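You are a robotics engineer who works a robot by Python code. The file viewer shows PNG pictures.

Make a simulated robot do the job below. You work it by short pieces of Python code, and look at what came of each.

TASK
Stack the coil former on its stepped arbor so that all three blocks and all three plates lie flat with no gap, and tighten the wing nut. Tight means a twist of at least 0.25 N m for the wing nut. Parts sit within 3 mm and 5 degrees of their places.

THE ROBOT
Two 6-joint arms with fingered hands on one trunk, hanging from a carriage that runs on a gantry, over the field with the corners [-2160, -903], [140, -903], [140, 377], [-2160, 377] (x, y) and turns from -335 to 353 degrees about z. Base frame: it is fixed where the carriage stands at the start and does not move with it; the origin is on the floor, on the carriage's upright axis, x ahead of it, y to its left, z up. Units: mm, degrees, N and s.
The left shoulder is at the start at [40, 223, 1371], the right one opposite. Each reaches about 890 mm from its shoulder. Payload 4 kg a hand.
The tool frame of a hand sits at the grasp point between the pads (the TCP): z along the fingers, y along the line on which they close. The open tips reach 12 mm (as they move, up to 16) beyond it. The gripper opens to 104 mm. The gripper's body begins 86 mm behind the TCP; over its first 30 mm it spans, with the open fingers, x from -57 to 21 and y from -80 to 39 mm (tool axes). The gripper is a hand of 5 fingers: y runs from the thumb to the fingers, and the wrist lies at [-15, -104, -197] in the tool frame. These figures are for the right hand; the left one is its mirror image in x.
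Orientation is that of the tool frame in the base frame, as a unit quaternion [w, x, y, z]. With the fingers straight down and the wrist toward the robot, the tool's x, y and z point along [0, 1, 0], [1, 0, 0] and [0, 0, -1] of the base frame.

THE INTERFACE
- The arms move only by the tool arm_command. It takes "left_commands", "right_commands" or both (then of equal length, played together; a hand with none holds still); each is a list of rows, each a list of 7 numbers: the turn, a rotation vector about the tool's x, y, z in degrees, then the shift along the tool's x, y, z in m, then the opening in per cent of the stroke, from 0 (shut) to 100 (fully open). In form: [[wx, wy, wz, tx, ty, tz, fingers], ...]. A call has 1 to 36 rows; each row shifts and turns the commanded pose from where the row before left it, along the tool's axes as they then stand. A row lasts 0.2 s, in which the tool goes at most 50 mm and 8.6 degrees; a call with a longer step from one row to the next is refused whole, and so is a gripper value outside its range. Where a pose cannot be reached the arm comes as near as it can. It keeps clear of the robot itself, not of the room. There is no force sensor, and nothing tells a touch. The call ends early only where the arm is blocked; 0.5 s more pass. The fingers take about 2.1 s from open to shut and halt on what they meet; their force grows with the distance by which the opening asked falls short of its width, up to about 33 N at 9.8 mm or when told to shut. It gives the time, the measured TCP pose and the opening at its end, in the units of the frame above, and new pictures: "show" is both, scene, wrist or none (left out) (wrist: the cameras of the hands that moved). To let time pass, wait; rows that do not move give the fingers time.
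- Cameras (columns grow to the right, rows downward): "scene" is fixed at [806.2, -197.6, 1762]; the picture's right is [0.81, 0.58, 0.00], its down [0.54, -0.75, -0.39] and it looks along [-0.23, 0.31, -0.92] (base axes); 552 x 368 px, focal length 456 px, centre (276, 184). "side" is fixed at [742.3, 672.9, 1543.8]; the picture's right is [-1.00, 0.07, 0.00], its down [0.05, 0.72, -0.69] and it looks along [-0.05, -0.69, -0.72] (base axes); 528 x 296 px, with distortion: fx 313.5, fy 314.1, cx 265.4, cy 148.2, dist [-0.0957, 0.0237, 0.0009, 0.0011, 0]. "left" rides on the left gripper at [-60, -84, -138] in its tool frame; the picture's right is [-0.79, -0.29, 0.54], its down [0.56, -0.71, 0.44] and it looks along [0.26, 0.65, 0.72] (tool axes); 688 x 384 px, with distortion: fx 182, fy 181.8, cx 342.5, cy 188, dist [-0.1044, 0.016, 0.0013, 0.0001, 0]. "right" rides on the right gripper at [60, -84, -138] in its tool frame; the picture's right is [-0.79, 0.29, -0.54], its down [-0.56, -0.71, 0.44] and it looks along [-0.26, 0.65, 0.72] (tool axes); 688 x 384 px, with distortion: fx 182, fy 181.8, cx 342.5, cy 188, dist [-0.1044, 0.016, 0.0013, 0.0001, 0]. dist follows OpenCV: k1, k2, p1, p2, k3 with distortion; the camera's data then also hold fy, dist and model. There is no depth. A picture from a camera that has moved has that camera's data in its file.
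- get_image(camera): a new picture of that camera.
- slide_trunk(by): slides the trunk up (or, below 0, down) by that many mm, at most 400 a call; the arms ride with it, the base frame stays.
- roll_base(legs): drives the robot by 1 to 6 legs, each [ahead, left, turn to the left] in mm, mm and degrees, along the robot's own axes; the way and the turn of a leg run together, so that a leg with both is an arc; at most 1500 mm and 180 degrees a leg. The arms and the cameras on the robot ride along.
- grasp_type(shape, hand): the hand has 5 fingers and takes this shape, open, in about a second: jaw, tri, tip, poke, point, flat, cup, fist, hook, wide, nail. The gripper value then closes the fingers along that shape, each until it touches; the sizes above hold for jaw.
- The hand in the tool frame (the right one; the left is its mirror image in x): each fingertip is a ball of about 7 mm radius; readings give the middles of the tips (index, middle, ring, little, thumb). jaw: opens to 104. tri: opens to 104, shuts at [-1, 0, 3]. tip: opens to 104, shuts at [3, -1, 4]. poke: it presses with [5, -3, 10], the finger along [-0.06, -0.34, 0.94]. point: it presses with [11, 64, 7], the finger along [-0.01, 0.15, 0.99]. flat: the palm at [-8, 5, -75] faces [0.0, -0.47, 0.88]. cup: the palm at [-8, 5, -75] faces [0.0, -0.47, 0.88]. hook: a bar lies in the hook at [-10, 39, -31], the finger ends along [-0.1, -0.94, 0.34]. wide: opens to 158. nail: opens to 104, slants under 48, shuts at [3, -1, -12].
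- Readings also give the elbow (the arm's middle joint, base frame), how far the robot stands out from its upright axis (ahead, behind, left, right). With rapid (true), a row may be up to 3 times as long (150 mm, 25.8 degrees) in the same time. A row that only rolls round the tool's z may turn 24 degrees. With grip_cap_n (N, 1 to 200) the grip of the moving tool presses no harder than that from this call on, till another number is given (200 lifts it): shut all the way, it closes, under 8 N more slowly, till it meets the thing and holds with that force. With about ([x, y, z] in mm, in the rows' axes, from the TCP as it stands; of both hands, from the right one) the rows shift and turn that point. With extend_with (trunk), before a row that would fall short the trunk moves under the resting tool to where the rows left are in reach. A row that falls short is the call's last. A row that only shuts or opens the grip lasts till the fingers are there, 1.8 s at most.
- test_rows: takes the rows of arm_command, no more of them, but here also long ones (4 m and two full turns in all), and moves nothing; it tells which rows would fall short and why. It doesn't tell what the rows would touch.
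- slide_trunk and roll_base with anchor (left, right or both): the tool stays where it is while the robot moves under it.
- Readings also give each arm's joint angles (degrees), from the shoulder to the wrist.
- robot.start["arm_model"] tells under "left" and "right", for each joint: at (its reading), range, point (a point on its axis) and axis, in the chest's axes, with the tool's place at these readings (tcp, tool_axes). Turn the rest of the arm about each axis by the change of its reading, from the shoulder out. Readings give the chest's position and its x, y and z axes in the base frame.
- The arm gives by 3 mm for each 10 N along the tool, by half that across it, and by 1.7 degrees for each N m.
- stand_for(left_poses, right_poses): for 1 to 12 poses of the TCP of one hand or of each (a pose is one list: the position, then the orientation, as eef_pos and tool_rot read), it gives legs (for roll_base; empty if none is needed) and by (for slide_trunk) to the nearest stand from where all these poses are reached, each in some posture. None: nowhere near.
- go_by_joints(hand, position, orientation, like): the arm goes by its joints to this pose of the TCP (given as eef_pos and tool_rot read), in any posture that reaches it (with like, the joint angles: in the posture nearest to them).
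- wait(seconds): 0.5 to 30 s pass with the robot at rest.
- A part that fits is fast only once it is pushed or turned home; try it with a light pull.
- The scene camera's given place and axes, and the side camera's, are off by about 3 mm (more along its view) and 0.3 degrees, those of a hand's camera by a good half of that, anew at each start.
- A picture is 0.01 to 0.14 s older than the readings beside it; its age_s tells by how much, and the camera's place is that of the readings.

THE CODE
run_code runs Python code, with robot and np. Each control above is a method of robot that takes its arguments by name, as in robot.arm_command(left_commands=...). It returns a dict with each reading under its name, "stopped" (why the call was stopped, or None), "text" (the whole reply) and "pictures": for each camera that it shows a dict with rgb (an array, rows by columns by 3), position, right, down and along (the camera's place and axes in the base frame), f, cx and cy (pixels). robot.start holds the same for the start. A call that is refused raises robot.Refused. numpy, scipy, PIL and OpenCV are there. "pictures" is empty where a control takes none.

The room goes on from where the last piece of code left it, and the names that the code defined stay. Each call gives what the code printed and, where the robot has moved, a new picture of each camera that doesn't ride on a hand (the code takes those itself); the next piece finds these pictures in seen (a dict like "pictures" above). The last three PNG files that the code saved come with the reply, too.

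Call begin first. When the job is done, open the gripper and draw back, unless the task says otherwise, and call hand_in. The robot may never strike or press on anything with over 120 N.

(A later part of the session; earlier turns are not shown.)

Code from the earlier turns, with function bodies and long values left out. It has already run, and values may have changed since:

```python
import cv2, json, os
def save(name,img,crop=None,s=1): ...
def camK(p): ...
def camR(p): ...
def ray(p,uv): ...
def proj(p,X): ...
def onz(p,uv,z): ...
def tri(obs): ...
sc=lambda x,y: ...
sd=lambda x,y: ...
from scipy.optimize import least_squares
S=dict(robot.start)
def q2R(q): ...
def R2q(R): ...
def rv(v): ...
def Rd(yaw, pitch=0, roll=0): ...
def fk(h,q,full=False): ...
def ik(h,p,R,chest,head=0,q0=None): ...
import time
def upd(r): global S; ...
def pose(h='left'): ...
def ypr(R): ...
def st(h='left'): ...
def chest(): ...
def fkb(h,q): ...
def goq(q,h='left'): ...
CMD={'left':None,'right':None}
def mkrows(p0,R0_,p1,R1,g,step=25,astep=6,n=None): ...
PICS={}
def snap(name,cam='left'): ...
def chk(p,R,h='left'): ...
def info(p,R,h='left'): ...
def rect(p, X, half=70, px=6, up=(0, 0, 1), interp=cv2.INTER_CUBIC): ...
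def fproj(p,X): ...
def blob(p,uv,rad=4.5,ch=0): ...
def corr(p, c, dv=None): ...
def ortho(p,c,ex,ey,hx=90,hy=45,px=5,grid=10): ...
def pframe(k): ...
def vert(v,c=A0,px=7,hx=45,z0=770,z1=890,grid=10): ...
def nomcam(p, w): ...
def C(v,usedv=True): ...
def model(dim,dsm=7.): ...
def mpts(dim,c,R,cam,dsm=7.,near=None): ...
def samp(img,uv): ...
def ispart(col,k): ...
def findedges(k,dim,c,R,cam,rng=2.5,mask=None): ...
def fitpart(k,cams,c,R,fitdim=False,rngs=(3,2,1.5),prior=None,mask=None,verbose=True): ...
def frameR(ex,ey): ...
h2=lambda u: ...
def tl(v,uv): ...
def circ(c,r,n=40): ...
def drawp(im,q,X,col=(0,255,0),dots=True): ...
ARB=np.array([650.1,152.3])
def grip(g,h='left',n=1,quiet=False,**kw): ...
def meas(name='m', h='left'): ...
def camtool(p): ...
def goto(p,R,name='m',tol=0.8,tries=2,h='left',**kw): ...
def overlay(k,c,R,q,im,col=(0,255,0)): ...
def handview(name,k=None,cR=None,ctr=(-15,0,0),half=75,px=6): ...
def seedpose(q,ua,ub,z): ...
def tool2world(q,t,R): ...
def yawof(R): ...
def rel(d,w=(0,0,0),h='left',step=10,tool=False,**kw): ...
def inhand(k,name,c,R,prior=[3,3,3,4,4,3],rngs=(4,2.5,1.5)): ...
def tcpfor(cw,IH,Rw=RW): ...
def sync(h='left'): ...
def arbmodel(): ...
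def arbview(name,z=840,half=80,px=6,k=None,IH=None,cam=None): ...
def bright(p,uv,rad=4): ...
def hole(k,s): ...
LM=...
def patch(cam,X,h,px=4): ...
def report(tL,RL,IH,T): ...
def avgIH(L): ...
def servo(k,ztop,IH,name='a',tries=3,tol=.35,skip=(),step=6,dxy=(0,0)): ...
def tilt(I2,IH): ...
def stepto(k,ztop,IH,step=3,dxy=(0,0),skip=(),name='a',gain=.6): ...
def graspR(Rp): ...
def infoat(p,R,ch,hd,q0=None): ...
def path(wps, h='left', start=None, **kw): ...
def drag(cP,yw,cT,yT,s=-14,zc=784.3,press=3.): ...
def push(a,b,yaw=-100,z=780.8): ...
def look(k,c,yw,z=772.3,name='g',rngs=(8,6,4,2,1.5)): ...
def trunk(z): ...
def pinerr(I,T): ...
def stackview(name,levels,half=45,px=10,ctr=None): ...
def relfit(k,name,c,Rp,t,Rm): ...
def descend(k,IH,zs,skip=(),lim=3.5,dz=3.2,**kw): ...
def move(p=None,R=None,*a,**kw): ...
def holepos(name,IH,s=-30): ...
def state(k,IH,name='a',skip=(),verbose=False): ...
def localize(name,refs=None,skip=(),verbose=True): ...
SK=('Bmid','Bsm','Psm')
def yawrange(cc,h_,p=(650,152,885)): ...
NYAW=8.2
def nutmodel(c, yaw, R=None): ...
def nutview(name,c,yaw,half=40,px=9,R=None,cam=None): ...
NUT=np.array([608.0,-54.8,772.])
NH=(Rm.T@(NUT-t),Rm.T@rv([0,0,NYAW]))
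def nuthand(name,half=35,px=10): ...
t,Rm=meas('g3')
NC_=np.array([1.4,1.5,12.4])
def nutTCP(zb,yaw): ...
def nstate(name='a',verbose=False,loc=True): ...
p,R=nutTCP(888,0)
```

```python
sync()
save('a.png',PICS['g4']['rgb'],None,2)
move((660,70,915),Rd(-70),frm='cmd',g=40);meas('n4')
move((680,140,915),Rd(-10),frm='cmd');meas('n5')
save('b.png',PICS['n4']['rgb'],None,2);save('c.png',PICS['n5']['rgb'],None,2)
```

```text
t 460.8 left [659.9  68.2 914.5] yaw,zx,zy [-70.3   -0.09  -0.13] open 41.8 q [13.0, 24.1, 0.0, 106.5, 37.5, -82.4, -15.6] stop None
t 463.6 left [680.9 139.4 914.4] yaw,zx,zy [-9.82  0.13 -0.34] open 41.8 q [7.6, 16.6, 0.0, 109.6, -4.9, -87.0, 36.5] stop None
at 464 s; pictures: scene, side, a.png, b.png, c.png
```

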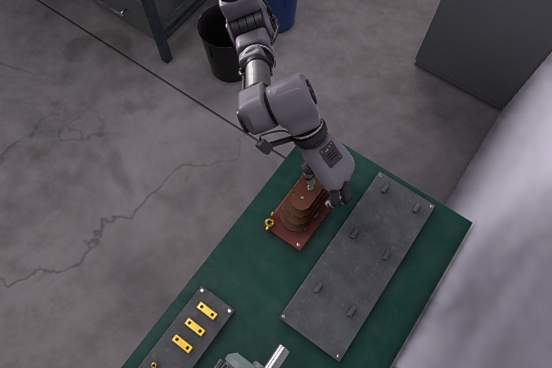

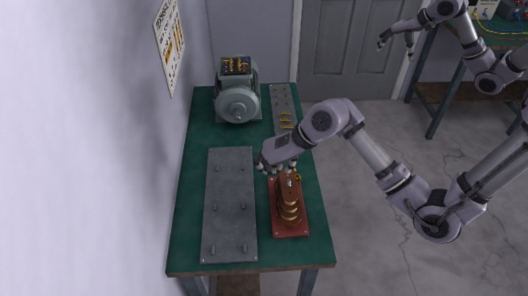

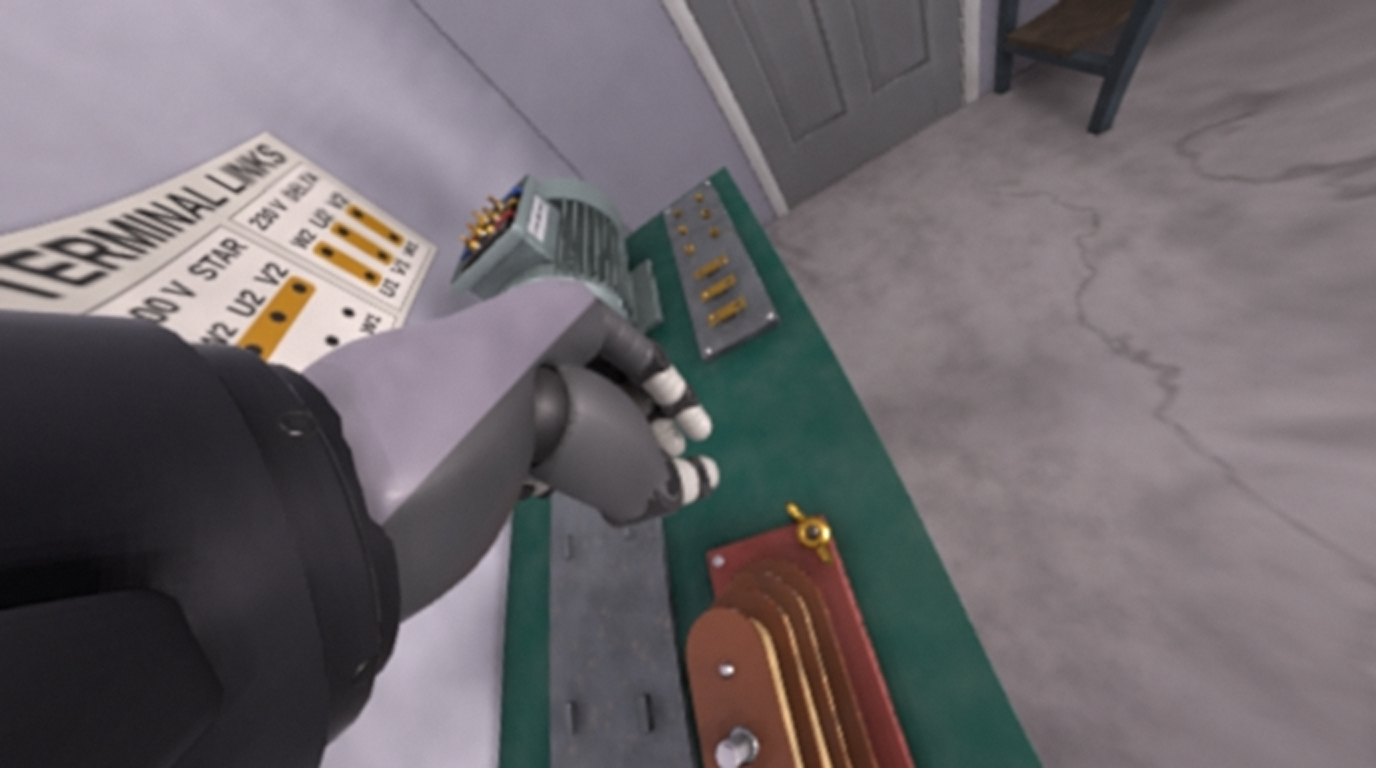

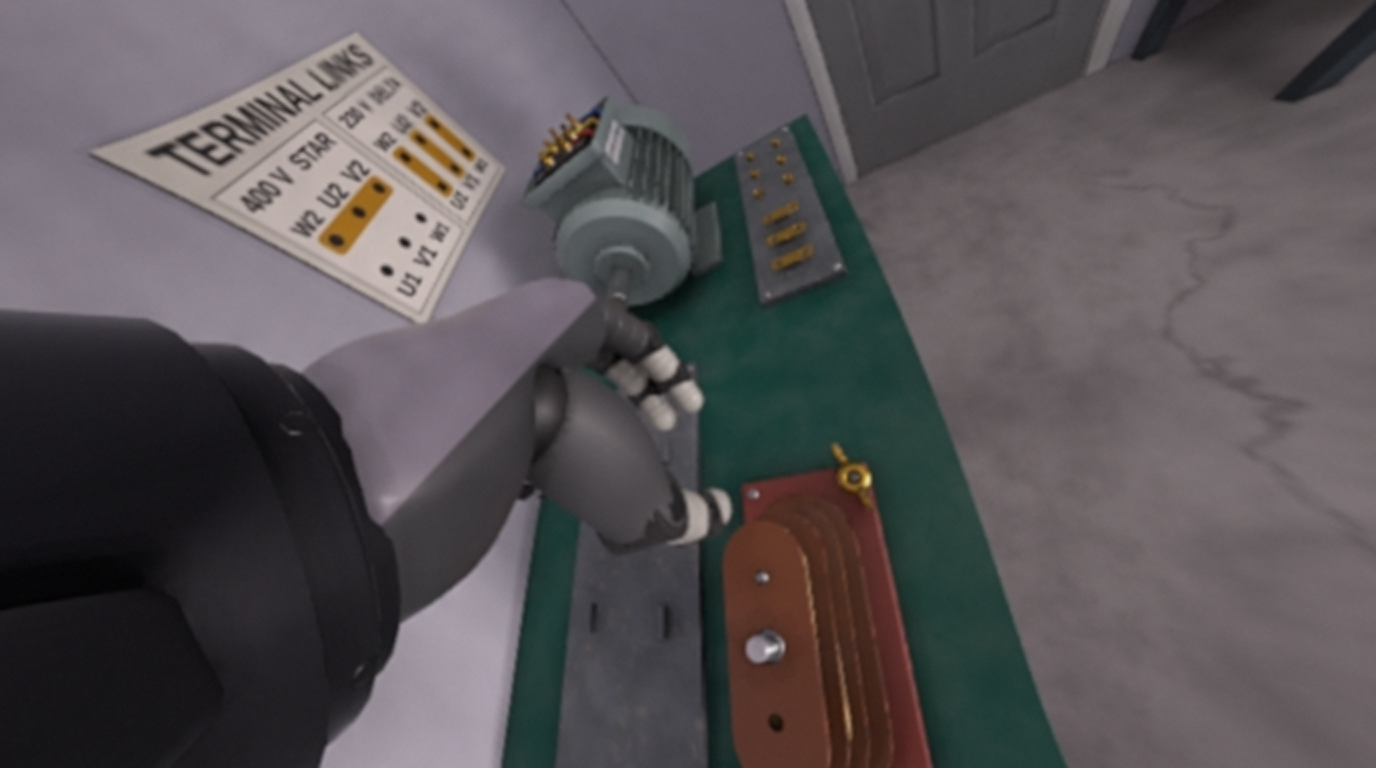

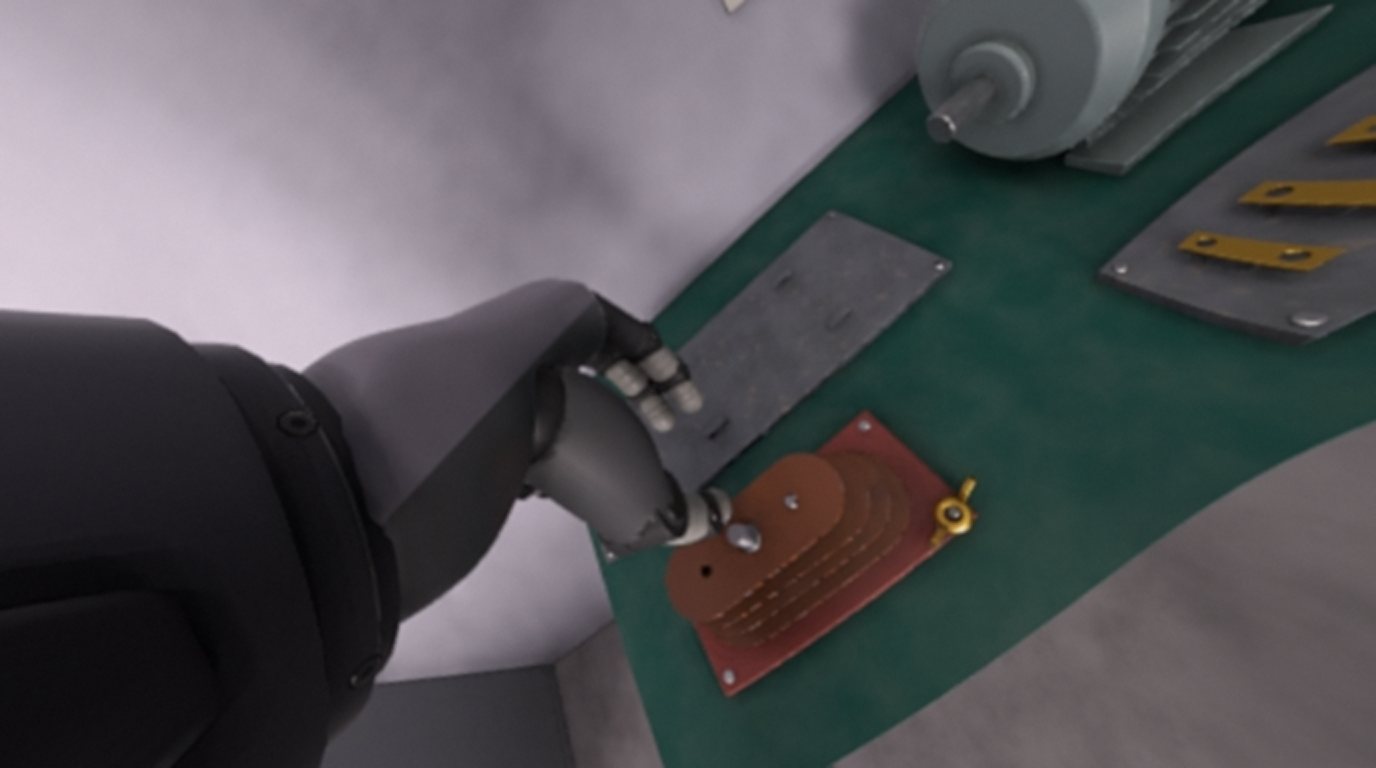

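```python
move((640,0,890),Rd(-70),frm='cmd')
move((640,-25,830),Rd(-75),frm='cmd');meas('n6')
move((645,-70,830),Rd(-80,-30),frm='cmd');meas('n7')
X=(609,57,778)
ims=[rect(C(v),X,40,6.4)[0] for v in ['g4','n4','n5','n6','n7']]+[rect(seen['side'],np.array(X)-[3,6,9],40,6.4)[0]]
save('a.png',np.vstack([np.hstack(ims[:3]),np.hstack(ims[3:])]));save('b.png',PICS['n7']['rgb'],None,2)
```

```text
t 466.6 left [640.9  -2.  891.2] yaw,zx,zy [-69.96   0.02  -0.11] open 41.8 q [18.6, 9.2, 0.0, 98.4, 23.8, -82.4, -21.1] stop None
t 467.6 left [640.5 -25.5 828.8] yaw,zx,zy [-75.18   0.03  -0.23] open 41.8 q [20.2, 6.3, 0.0, 85.4, 25.1, -73.3, -30.8] stop None
t 469.6 left [646.2 -72.7 829.5] yaw,zx,zy [-80.06   5.15 -29.73] open 41.9 q [14.8, 12.2, 0.0, 82.4, 60.9, -46.8, -54.4] stop None
at 470 s; pictures: scene, side, a.png, b.png
```

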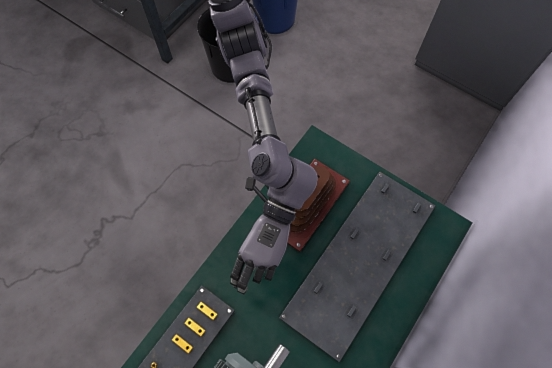

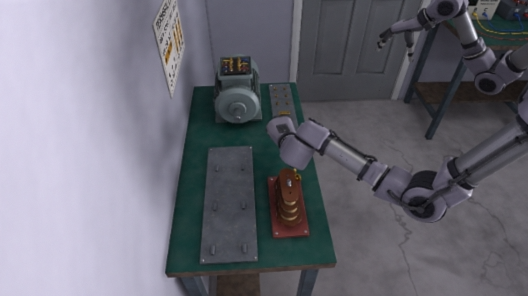

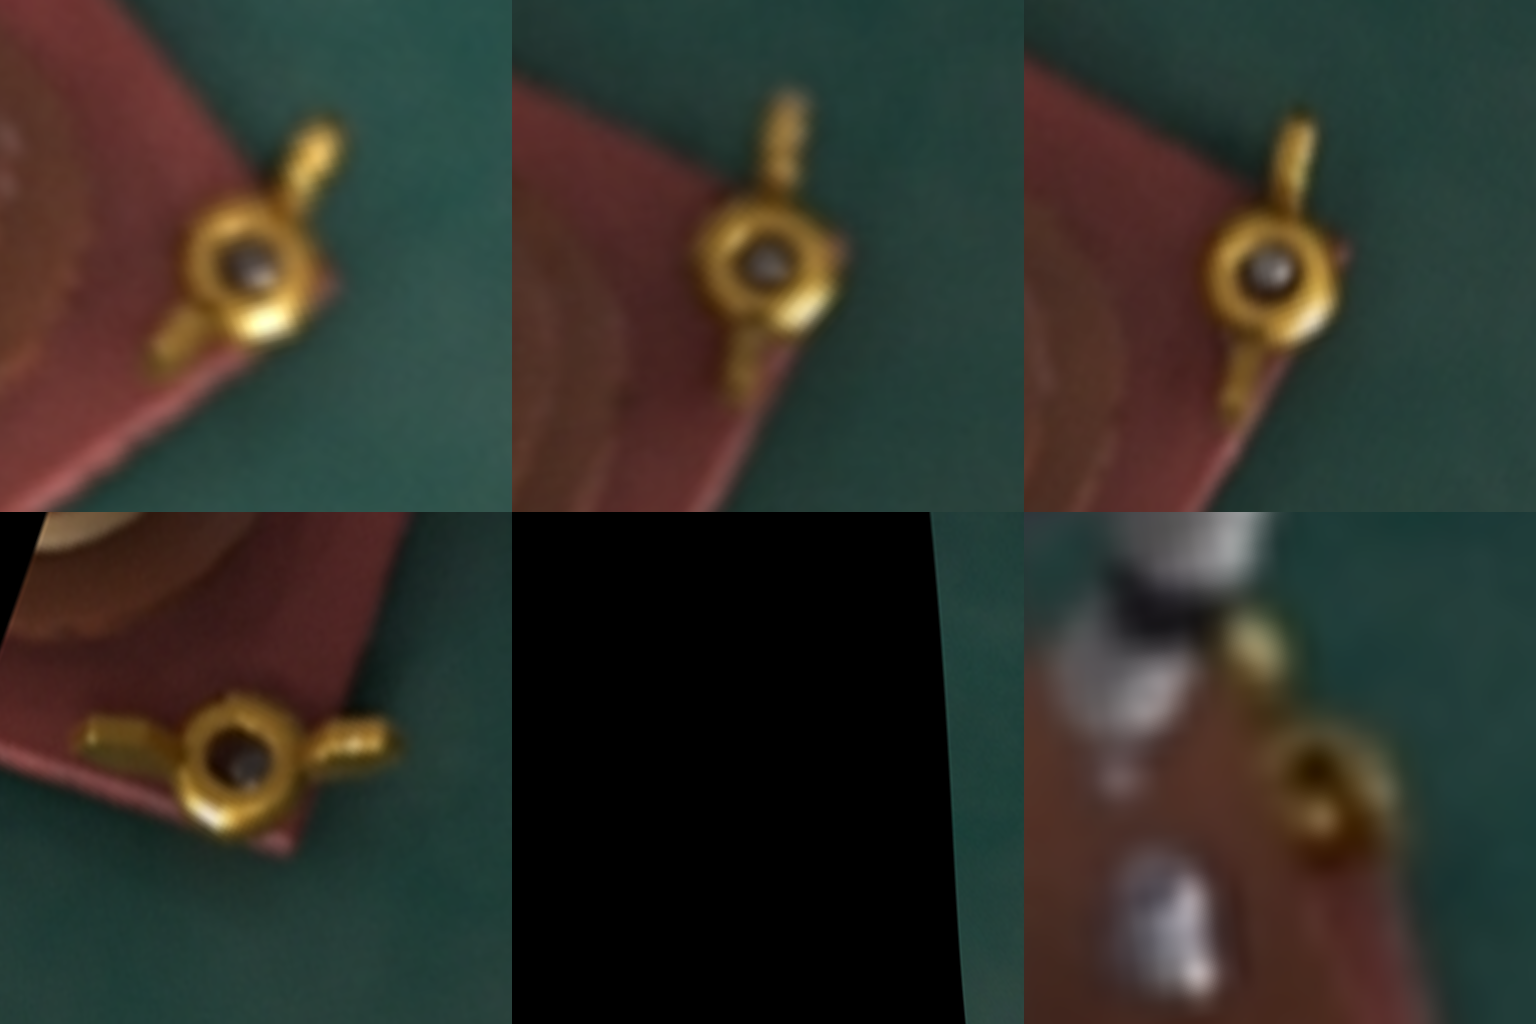

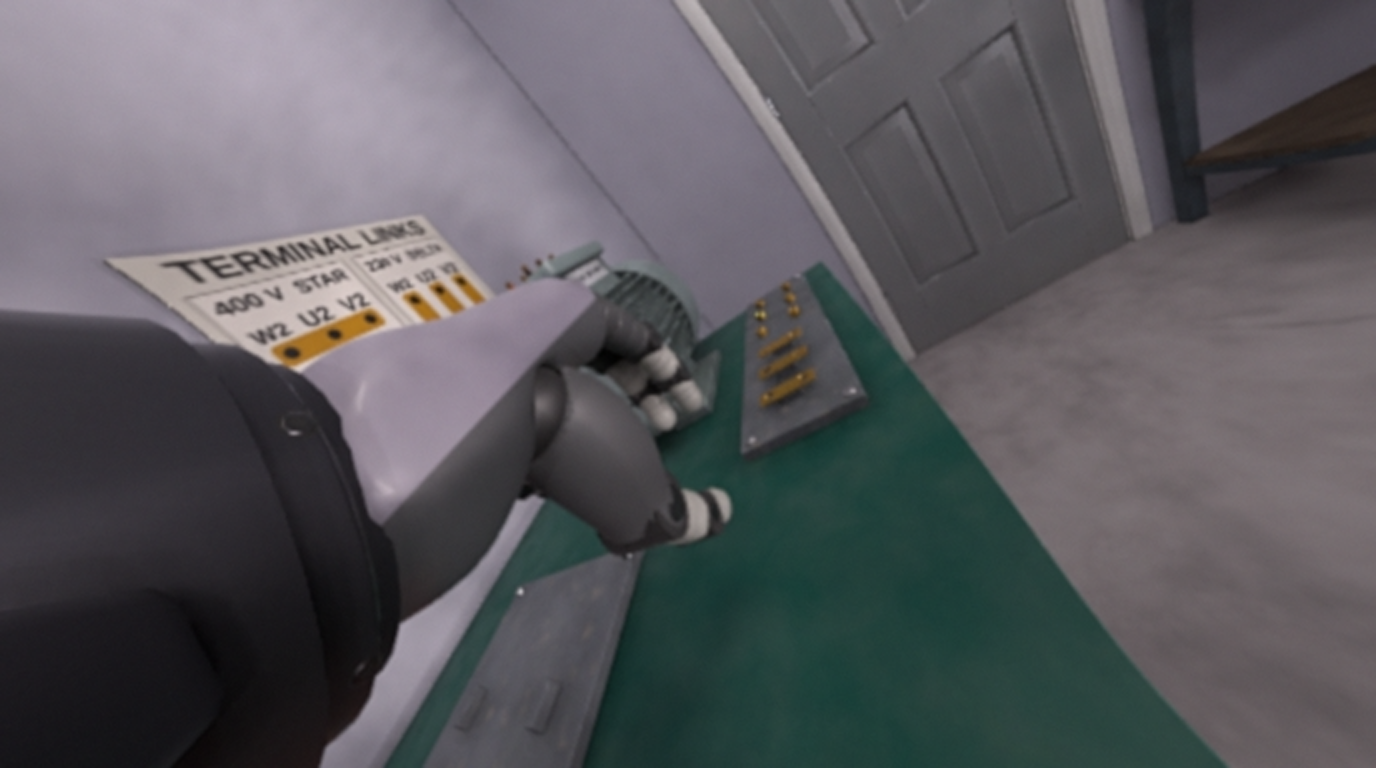

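```python
move((640,-60,900),Rd(-70,0),frm='cmd')
vs5=['g4','n4','n5','n6'];VR={v:rect(C(v),X,40,6.4)[1] for v in vs5}
hub={'g4':(250,262),'n4':(766-512,260),'n5':(1272-1024,273),'n6':(239,760-512)}
wa={'g4':(330,122),'n4':(791-512,92),'n5':(1301-1024,110),'n6':(396,740-512)}
wb={'g4':(157,360),'n4':(740-512,408),'n5':(1234-1024,420),'n6':(76,738-512)}
for d in (hub,wa,wb):
    Xx,e=tri([(VR[v],u) for v,u in d.items()]);print(Xx,np.abs(np.array(e)).max()/6.4)
    print('   ',[onz(VR[v],u,780 if d is hub else 789)[:2].round(1).tolist() for v,u in d.items()])
upd(robot.grasp_type(shape='tip',hand='left'));print(S['left_fingertips'])
for g in (30,15,4): grip(g,grip_cap_n=20)
meas('t');save('a.png',handview('t',None,None,(0,0,-10),60,6)[0])
```

```text
t 471.8 left [642.8 -59.  899.6] yaw,zx,zy [-69.85  -0.01  -0.58] open 41.9 q [25.8, 1.9, 0.0, 90.0, 17.2, -81.3, -22.4] stop None
[608.07  59.5  782.71] 0.8281249999999999
    [[608.2, 58.7], [608.6, 58.3], [608.5, 60.2], [608.8, 59.6]]
[615.32  37.8  794.18] 1.0312499999999998
    [[616.4, 36.9], [616.2, 34.8], [616.5, 37.5], [616.7, 37.6]]
[601.28  82.18 792.13] 1.640625
    [[602.7, 80.2], [600.7, 82.4], [601.7, 83.2], [602.0, 82.7]]
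[[-11.1, 56.2, 4.1], [10.1, -4.4, -43.9], [25.8, -7.5, -54.4], [42.1, -9.3, -62.6], [-0.2, -59.8, 2.2]]
30 open 31.2 [[-7.4, 22.9, 4.1], [9.4, -3.6, -47.1], [25.8, -7.5, -54.4], [42.1, -9.3, -62.6], [-0.1, -23.7, 3.4]] [642.7, -59.3, 899.4] None
15 open 16.7 [[-6.8, 12.7, 3.9], [10.2, -4.4, -48.1], [25.8, -7.5, -54.4], [42.1, -9.3, -62.6], [0.0, -14.5, 3.6]] [642.7, -59.3, 899.4] None
4 open 3.5 [[-6.4, 7.0, 4.1], [9.8, -4.2, -46.7], [26.0, -6.9, -55.9], [42.1, -9.3, -62.6], [-0.7, -8.5, 3.5]] [642.7, -59.3, 899.4] None
at 478 s; pictures: scene, side, a.png
```

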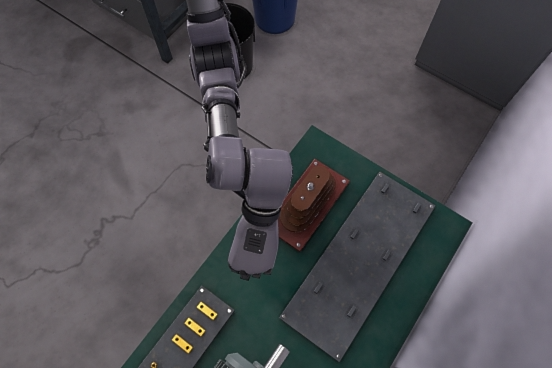

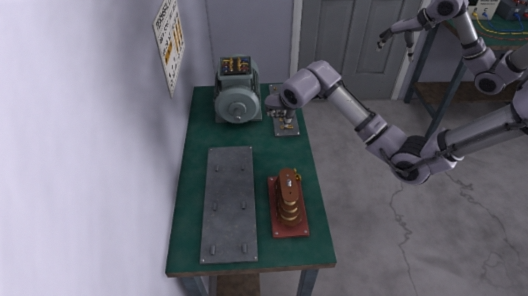

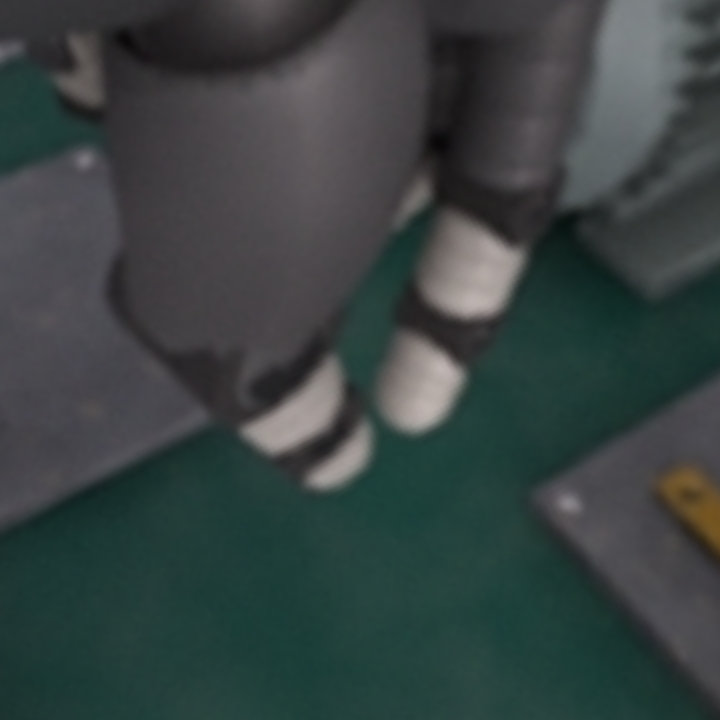

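```python
NUT=np.array([608.4,59.3,781.8]);WA=-72.5
PM=np.array([-3.5,-.7,3.8]);SKEW=19.6
def wingR(wa,lean):
    # wa: direction of the pinched wing; hand leans outward along the wing
    w=np.array([np.cos(np.radians(wa)),np.sin(np.radians(wa)),0]);ax=np.cross([0,0,1],w)
    return rv(ax*lean)@Rd(wa-90+SKEW)
def wingTCP(c,wa,lean,r=17.5,dz=6):
    R=wingR(wa,lean);w=np.array([np.cos(np.radians(wa)),np.sin(np.radians(wa)),0]);return c+r*w+[0,0,dz]-R@PM,R
HP=np.array([[-8,-20,5],[-10,-40,-25],[-20,-55,-55],[15,-55,-55],[-21,-80,-90],[57,-80,-90],[-21,39,-86],[57,39,-86],[-15,35,-25],[-18,50,-55],[18,50,-35],[58,35,-45],[-80,-100,-125],[-45,-105,-125],[-70,-65,-125]],float)
def stackdist(X):
    d=1e9
    for L,Wd,z0,z1 in [(170,74,785,791),(140,49,791,811),(151,59,811,815),(123,41,815,835),(133,52,835,839),(105,34,839,859),(116,44,859,863),(10,10,863,881)]:
        a=L/2-Wd/2;hz=np.hypot(X[:,0]-ARB[0],np.maximum(np.abs(X[:,1]-ARB[1])-a,0))-Wd/2;dz=np.maximum(np.maximum(z0-X[:,2],X[:,2]-z1),0)
        d=np.minimum(d,np.hypot(np.maximum(hz,0),dz))
    return d
for lean in (10,20,28):
    p,R=wingTCP(NUT,WA,lean);print(lean,p,ypr(R),stackdist(HP@R.T+p).round(),R@[-.335,.94,0])
    for cc,h_ in [((46,201,1301),-45),((120,180,1270),-45),((100,180,1270),-55),((60,180,1280),-60)]:
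        print('   ',cc,h_,infoat(p,R,cc,h_,[30,15,0,70,55,-90,-85]))
        print('        up',infoat(p+[0,0,125],R,cc,h_,[30,15,0,70,55,-90,-85]))
```

```text
10 [615.4   38.82 790.93] [-143.18   -2.99    9.53] [ 15.  12.  15.  39.  28.  90. 101. 132.  73.  99.  98. 110.  52.  62.  62.] [-0.95 -0.3   0.  ]
    (46, 201, 1301) -45 q [  39.   10.    0.   49.   39. -104.  -97.] e 0 m 11 elbow [ 442.  204. 1058.] wrist [718.  57. 989.]
        up q [  38.   13.    0.   75.   49. -123.  -80.] e 0 m -8 elbow [ 449.  221. 1055.] wrist [ 718.   57. 1114.]
    (120, 180, 1270) -45 q [  22.    9.    0.   84.   44. -116.  -82.] e 0 m -1 elbow [453. 236. 966.] wrist [718.  57. 989.]
        up q [  27.   13.    0.  101.   59. -130.  -63.] e 0 m -15 elbow [486. 238. 984.] wrist [ 718.   57. 1114.]
    (100, 180, 1270) -55 q [  13.   26.    0.   91.   62. -108.  -74.] e 0 m 7 elbow [487. 280. 976.] wrist [718.  57. 989.]
        up q [  17.   36.    0.  107.   80. -114.  -55.] e 0 m 1 elbow [ 535.  303. 1014.] wrist [ 718.   57. 1114.]
    (60, 180, 1280) -60 q [  12.   35.    0.   84.   70. -101.  -77.] e 0 m 14 elbow [ 489.  282. 1011.] wrist [718.  57. 989.]
        up q [  12.   49.    0.  101.   87. -105.  -60.] e 0 m 10 elbow [ 536.  318. 1064.] wrist [ 718.   57. 1114.]
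20 [615.54  38.36 790.16] [-144.     -5.9    19.04] [ 15.  17.  24.  49.  41. 100. 108. 136.  75. 103. 100. 111.  72.  74.  75.] [-0.95 -0.3   0.  ]
    (46, 201, 1301) -45 q [  55.    7.    0.   16.   29.  -97. -101.] e 2 m 14 elbow [ 473.  149. 1132.] wrist [727.  25. 984.]
        up q [  44.    9.    0.   62.   40. -126.  -81.] e 0 m -11 elbow [ 454.  186. 1079.] wrist [ 729.   24. 1108.]
    (120, 180, 1270) -45 q [  28.    5.    0.   74.   37. -121.  -81.] e 0 m -6 elbow [461. 200. 982.] wrist [729.  24. 983.]
        up q [  31.    8.    0.   93.   52. -137.  -62.] e 0 m -22 elbow [485. 200. 995.] wrist [ 729.   24. 1108.]
    (100, 180, 1270) -55 q [  20.   21.    0.   82.   55. -116.  -73.] e 0 m -1 elbow [486. 234. 978.] wrist [729.  24. 983.]
        up q [  23.   29.    0.  100.   74. -127.  -52.] e 0 m -12 elbow [ 527.  253. 1006.] wrist [ 729.   24. 1108.]
    (60, 180, 1280) -60 q [  19.   30.    0.   75.   61. -111.  -76.] e 0 m 4 elbow [ 485.  233. 1008.] wrist [729.  24. 983.]
        up q [  20.   40.    0.   94.   80. -119.  -57.] e 0 m -4 elbow [ 525.  266. 1044.] wrist [ 729.   24. 1108.]
28 [615.63  38.09 789.5 ] [-145.05   -8.12   26.6 ] [ 16.  22.  32.  54.  52. 106. 115. 138.  76. 106. 100. 111.  88.  83.  83.] [-0.95 -0.3   0.  ]
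    (46, 201, 1301) -45 q [ 56.   5.   0.  16.  25. -98. -97.] e 17 m 14 elbow [ 467.  141. 1134.] wrist [719.  11. 986.]
        up q [  50.    7.    0.   49.   32. -126.  -82.] e 0 m -11 elbow [ 460.  159. 1107.] wrist [ 737.   -2. 1098.]
    (120, 180, 1270) -45 q [  33.    3.    0.   63.   31. -122.  -81.] e 0 m -7 elbow [470. 173. 998.] wrist [737.  -2. 973.]
        up q [  35.    5.    0.   85.   46. -141.  -62.] e 0 m -26 elbow [ 485.  175. 1007.] wrist [ 737.   -2. 1098.]
    (100, 180, 1270) -55 q [  25.   18.    0.   73.   48. -121.  -73.] e 0 m -6 elbow [487. 199. 986.] wrist [737.  -2. 973.]
        up q [  27.   25.    0.   93.   69. -134.  -51.] e 0 m -19 elbow [ 520.  218. 1006.] wrist [ 737.   -2. 1098.]
    (60, 180, 1280) -60 q [  26.   26.    0.   66.   53. -117.  -76.] e 0 m -2 elbow [ 484.  193. 1014.] wrist [737.  -2. 973.]
        up q [  25.   35.    0.   87.   74. -128.  -55.] e 0 m -13 elbow [ 518.  227. 1038.] wrist [ 737.   -2. 1098.]
at 478 s; pictures: none, as the robot has not moved
```

```python
LEAN=12
grip(20,quiet=True)
sync();move((640,0,920),Rd(-80),frm='cmd')
r=upd(robot.roll_base(legs=[[18,0,-17]],anchor='left'));print(S['robot x, y, heading'],S['stopped']);st()
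trunk(1310)
pg,Rg=wingTCP(NUT,WA,LEAN);info(pg,Rg);info(pg+[0,-10,110],Rg);print(stackdist(HP@Rg.T+pg).round())
move(pg+[0,-15,110],Rg,frm='cmd');meas('h0')
t,Rm=goto(pg+[0,-3,32],Rg,'h',tries=1,step=12);print(S['left_fingertips'])
save('a.png',np.hstack([nutview('h0',NUT,WA),nutview('h',NUT,WA)]))
```

```text
t 480.5 left [638.   -2.7 920.3] yaw,zx,zy [-80.24   0.47  -0.08] open 20.3 q [21.6, 11.9, 0.0, 100.0, 31.8, -88.8, -27.9] stop None
[58.1, 191.3, -62.5] None
t 483.4 left [637.9  -3.6 920.2] yaw,zx,zy [-80.24   0.46   0.04] open 20.3 q [-14.4, 59.0, 0.0, 118.6, 51.1, -54.4, 7.6] stop None
chest [58.0, 186.9, 1308.0] None
q [ 12.02  34.48   0.    78.04  67.64 -99.53 -80.07] 0.0 15.5 elbow [ 487.68  267.42 1036.9 ] wrist [720.3   50.16 988.03] cam [655.42 108.11 943.38]
q [  12.13   44.19    0.     94.32   80.77 -104.69  -64.22] 0.0 10.3 elbow [ 524.16  294.81 1073.15] wrist [ 720.29   40.15 1098.05] cam [ 655.42   98.11 1053.38]
[ 15.  13.  16.  41.  30.  92. 102. 133.  73. 100.  98. 110.  56.  66.  66.]
t 487.5 left [615.3  24.  901.2] yaw,zx,zy [-143.06   -3.57   11.38] open 20.3 q [12.8, 43.2, 0.0, 93.7, 79.6, -105.1, -64.3] stop None
goto [615.43  35.72 822.78] err [ 0.93  0.19 -0.33] [-0.1  -0.04  0.28] q [11.5, 36.9, 0.0, 83.4, 70.8, -101.5, -75.6] None
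[[-6.5, 17.5, 3.9], [9.8, -4.2, -46.7], [25.5, -6.5, -55.5], [42.1, -9.3, -62.6], [-0.1, -18.2, 3.3]]
at 491 s; pictures: scene, side, a.png
```

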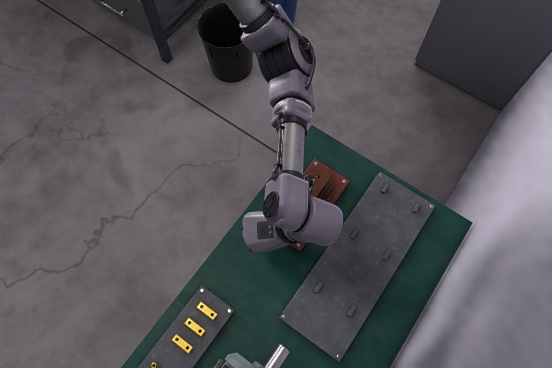

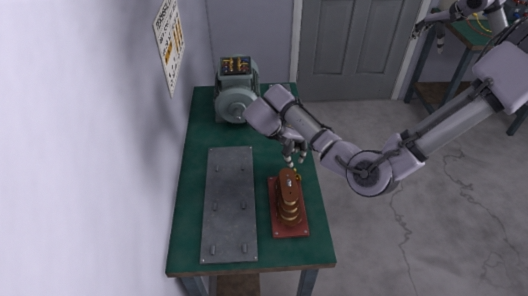

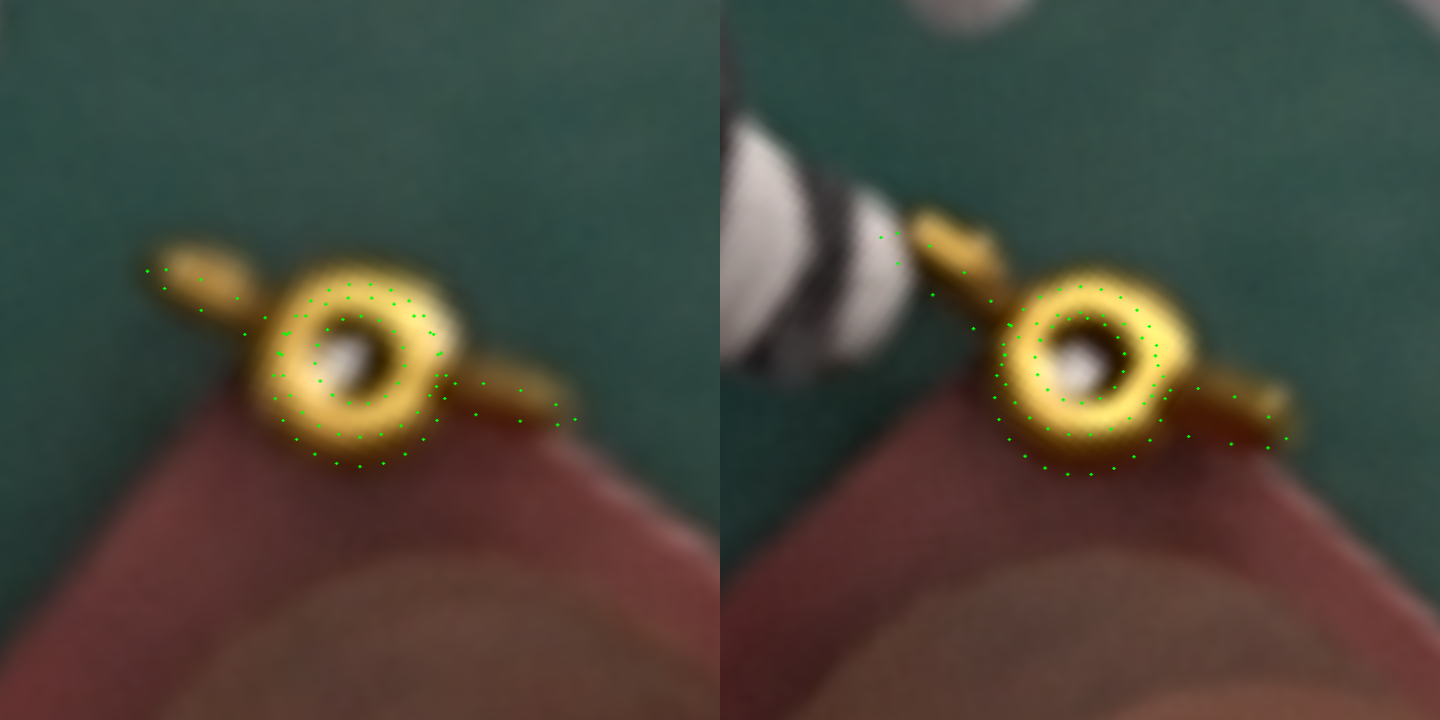

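```python
NUT=np.array([607.6,59.2,782.0]);pg,Rg=wingTCP(NUT,WA,LEAN);pg+=[-.7,-.2,0]
CMD['left']=(t,Rm);t,Rm=goto(pg,Rg,'h',tries=1,step=6,tol=.7)
im1=nutview('h',NUT,WA)
grip(0,grip_cap_n=18)
t,Rm=meas('g');print(t,S['left_opening'],S['left_fingertips'])
save('a.png',np.hstack([im1,nutview('g',NUT,WA)]))
```

```text
goto [613.93  38.42 790.98] err [0.23 0.47 1.65] [ 0.25  0.27 -0.26] q [11.4, 34.5, 0.0, 78.4, 67.6, -98.6, -80.1] None
0 open 0.0 [[-5.9, 4.6, 3.5], [10.8, -4.2, -49.1], [25.7, -6.8, -58.7], [41.8, -9.6, -63.7], [1.5, -5.2, 2.1]] [614.7, 38.4, 789.4] None
[613.5   37.81 789.21] 0.0 [[-5.9, 4.6, 3.5], [9.9, -3.4, -54.1], [26.0, -7.1, -62.0], [42.4, -9.7, -68.6], [2.2, -3.4, 1.1]]
at 497 s; pictures: scene, side, a.png
```

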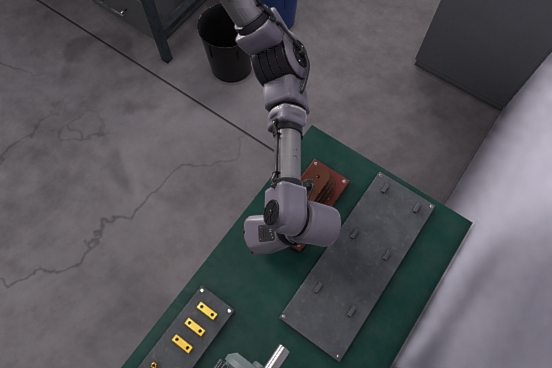

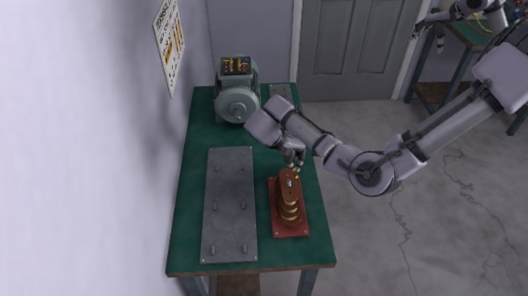

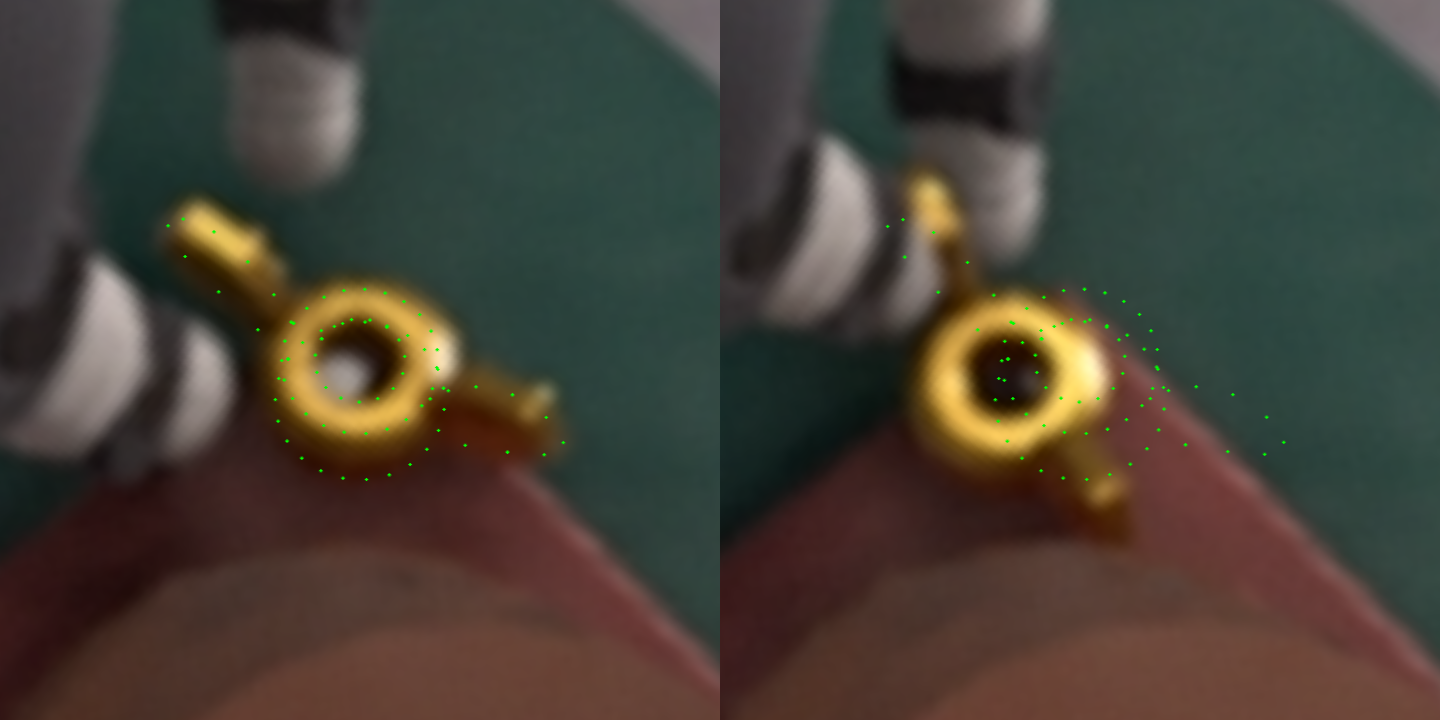

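```python
grip(0,grip_cap_n=10)
t,Rm=meas('g1');print(S['left_fingertips'][0],S['left_fingertips'][4])
CMD['left']=(t,Rm);rel((0,-3,5),step=2)
t,Rm=meas('g2');print(t,S['left_fingertips'][0],S['left_fingertips'][4])
upd(robot.wait(seconds=3));t,Rm=meas('g3');print(S['left_fingertips'][0],S['left_fingertips'][4])
def hv(name,ctr=(-15,-8,8),half=32,px=8): return rect(camtool(PICS[name]),ctr,half,px,up=(0,0,-1))[0]
save('a.png',np.hstack([hv(v) for v in('g1','g2','g3')]))
```

```text
0 open 0.0 [[-5.9, 4.6, 3.5], [10.0, -2.7, -57.7], [27.5, -5.5, -65.8], [43.0, -8.0, -69.6], [1.4, -5.8, 1.8]] [614.7, 38.2, 789.4] None
[-5.9, 4.6, 3.5] [0.2, -5.9, 1.4]
t 499.3 left [613.9  34.5 796. ] yaw,zx,zy [-143.     -3.42   11.17] open 0.2 q [11.6, 34.5, 0.0, 79.2, 67.7, -99.1, -79.3] stop None
[613.37  34.48 795.52] [-5.6, 6.1, 3.8] [-0.2, -5.7, 3.1]
[-5.6, 6.1, 3.8] [-0.2, -5.7, 3.1]
at 503 s; pictures: scene, side, a.png
```

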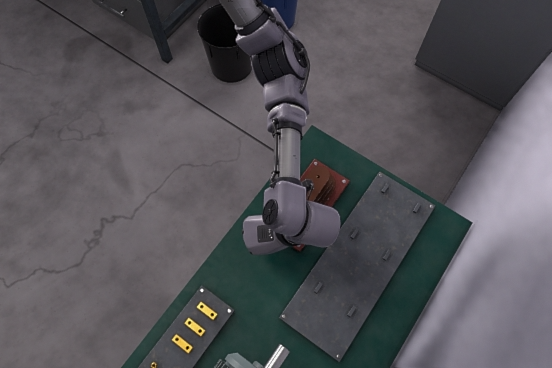

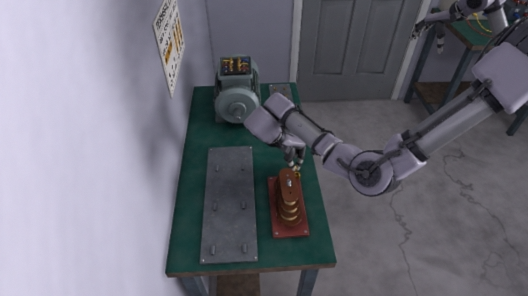

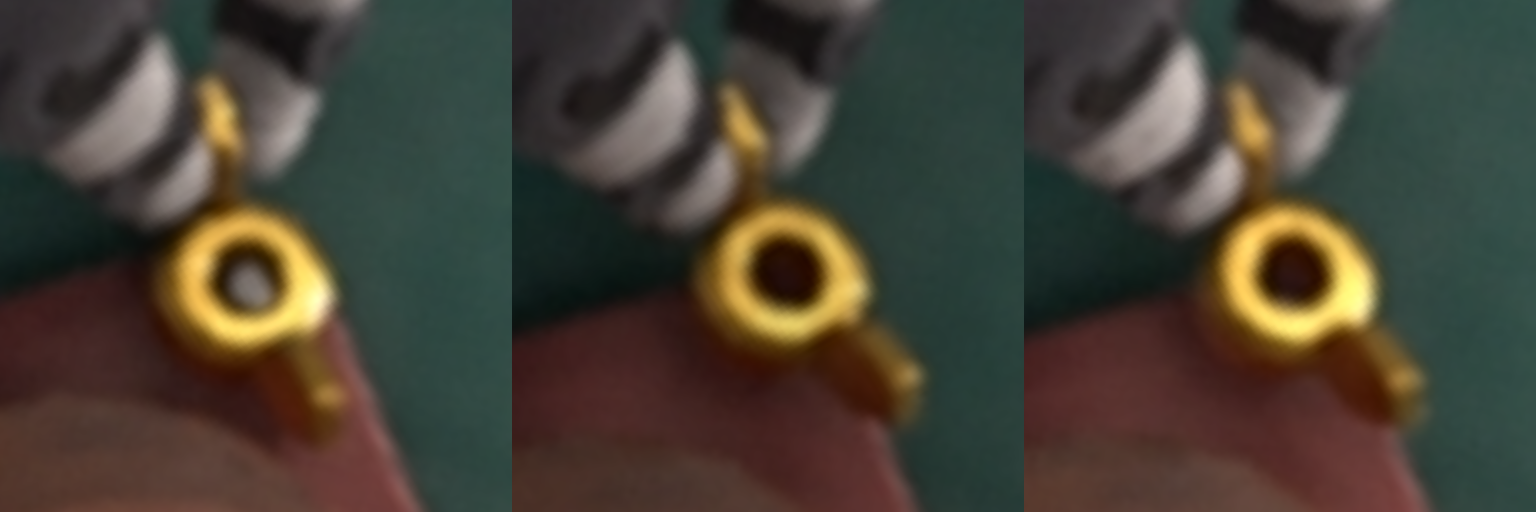

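```python
def nutsdf(Pn,sh):
    Rb,Rt,H,e,T,r1,z1,a1,r2,z2,a2=sh
    x,y,z=Pn[...,0],Pn[...,1],Pn[...,2];r=np.hypot(x,y)
    Rr=Rt+(Rb-Rt)*np.clip(-z/H,0,1);a=r-Rr+e;b=np.abs(z+H/2)-H/2+e
    hub=np.hypot(np.maximum(a,0),np.maximum(b,0))+np.minimum(np.maximum(a,b),0)-e
    u=np.abs(x)-r1;v=z-z1;L2=(r2-r1)**2+(z2-z1)**2;tt=np.clip((u*(r2-r1)+v*(z2-z1))/L2,0,1)
    a=np.hypot(u-tt*(r2-r1),v-tt*(z2-z1))-(a1+tt*(a2-a1))+1;b=np.abs(y)-T/2+1
    wing=np.hypot(np.maximum(a,0),np.maximum(b,0))+np.minimum(np.maximum(a,b),0)-1
    return np.minimum(hub,wing)
def goldcontour(cam,c,half=36,px=4):
    im,q=rect(cam,c,half,px);f=im.astype(np.float32);v=f[...,1]-f[...,2]-.5*np.maximum(f[...,1]-f[...,0],0)*1.5
    D=np.linalg.norm(np.array(c)-cam['position']);kk=int(px*D/182*1.3)*2+1
    mx=cv2.dilate(v,cv2.getStructuringElement(cv2.MORPH_ELLIPSE,(kk,kk)));m=((v>np.maximum(.5*mx,19))).astype(np.uint8)
    nl,lab,stt,_=cv2.connectedComponentsWithStats(m);keep=[i for i in range(1,nl) if stt[i,4]>150];m=np.isin(lab,keep).astype(np.uint8)
    cs=cv2.findContours(m,cv2.RETR_EXTERNAL,cv2.CHAIN_APPROX_NONE)[0];pts=np.vstack([a[::4,0] for a in cs]).astype(float)
    g=cv2.GaussianBlur(m.astype(np.float32),(0,0),2.5);gy,gx=np.gradient(g);ii=pts.astype(int);nn=-np.c_[gx[ii[:,1],ii[:,0]],gy[ii[:,1],ii[:,0]]];nn/=np.linalg.norm(nn,axis=1)[:,None]+1e-9
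    o=samp(f,pts+nn*px*2.5);finger=(np.abs(o[:,0]-o[:,1])<.16*o[:,0])&(o[:,0]>o[:,1]-3)
    pts=pts[~finger]+.5*nn[~finger]
    return ray(q,pts),q,pts,im
def silres(rays,pos,c,R,sh):
    d0=rays@(c-pos);s=d0[:,None]+np.arange(-30,30,.6);Pn=(pos+rays[:,None]*s[...,None]-c)@R
    return nutsdf(Pn,sh).min(1)
def drawsil(im,q,c,R,sh,col=(0,255,0)):
    n_=im.shape[0];g=np.arange(0,n_,2.);U,V=np.meshgrid(g,g);d=silres(ray(q,np.c_[U.ravel(),V.ravel()]),q['position'],c,R,sh).reshape(U.shape)
    for a in cv2.findContours((d<0).astype(np.uint8),cv2.RETR_EXTERNAL,cv2.CHAIN_APPROX_NONE)[0]:
        for u in a[::3,0]: cv2.circle(im,(int(u[0]*2),int(u[1]*2)),1,col,-1)
    drawp(im,q,circ((0,0,0),5,14)@R.T+c,(0,255,255))
c0=np.array([608.1,-54.6,772.]);vv=['n0','n1','n2','n3','v5','v7','r1','v1']
GC=[goldcontour(C(v),c0) for v in vv]
sh0=np.array([10.5,10,12,2,4.5,11,-5,5,18.5,7,6.5])
def f(x):
    c=c0+x[:3];R=rv([0,0,8.2+x[3]]);sh=sh0+x[4:15];D=x[15:].reshape(-1,3)
    return np.r_[np.concatenate([silres(g[0],g[1]['position']+D[i],c,R,sh)/.5 for i,g in enumerate(GC)]),x[4:15]/2,D.ravel()/.4,(c[2]-sh[2]-760.2)/.3]
t0=time.time();s=least_squares(f,np.zeros(15+3*len(vv)),loss='soft_l1',diff_step=None,x_scale=1,max_nfev=15);SH=sh0+s.x[4:15];print(c0+s.x[:3],8.2+s.x[3],SH,time.time()-t0)
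ims=[]
for i,g in enumerate(GC):
    im=g[3].copy();q=dict(g[1]);drawsil(im,q,c0+s.x[:3]-s.x[15+3*i:18+3*i],rv([0,0,8.2+s.x[3]]),SH)
    for u in g[2]: cv2.circle(im,(int(u[0]),int(u[1])),1,(255,0,0),-1)
    ims.append(im)
save('a.png',np.vstack([np.hstack(ims[:4]),np.hstack(ims[4:])]),None,1.3)
```

```text
[608.18 -55.39 771.72] 8.096651239408406 [11.43  9.62  9.17 -0.89  3.58 11.69 -1.85  5.62 17.55  7.03  6.74] 5.510426044464111
at 503 s; pictures: a.png
```

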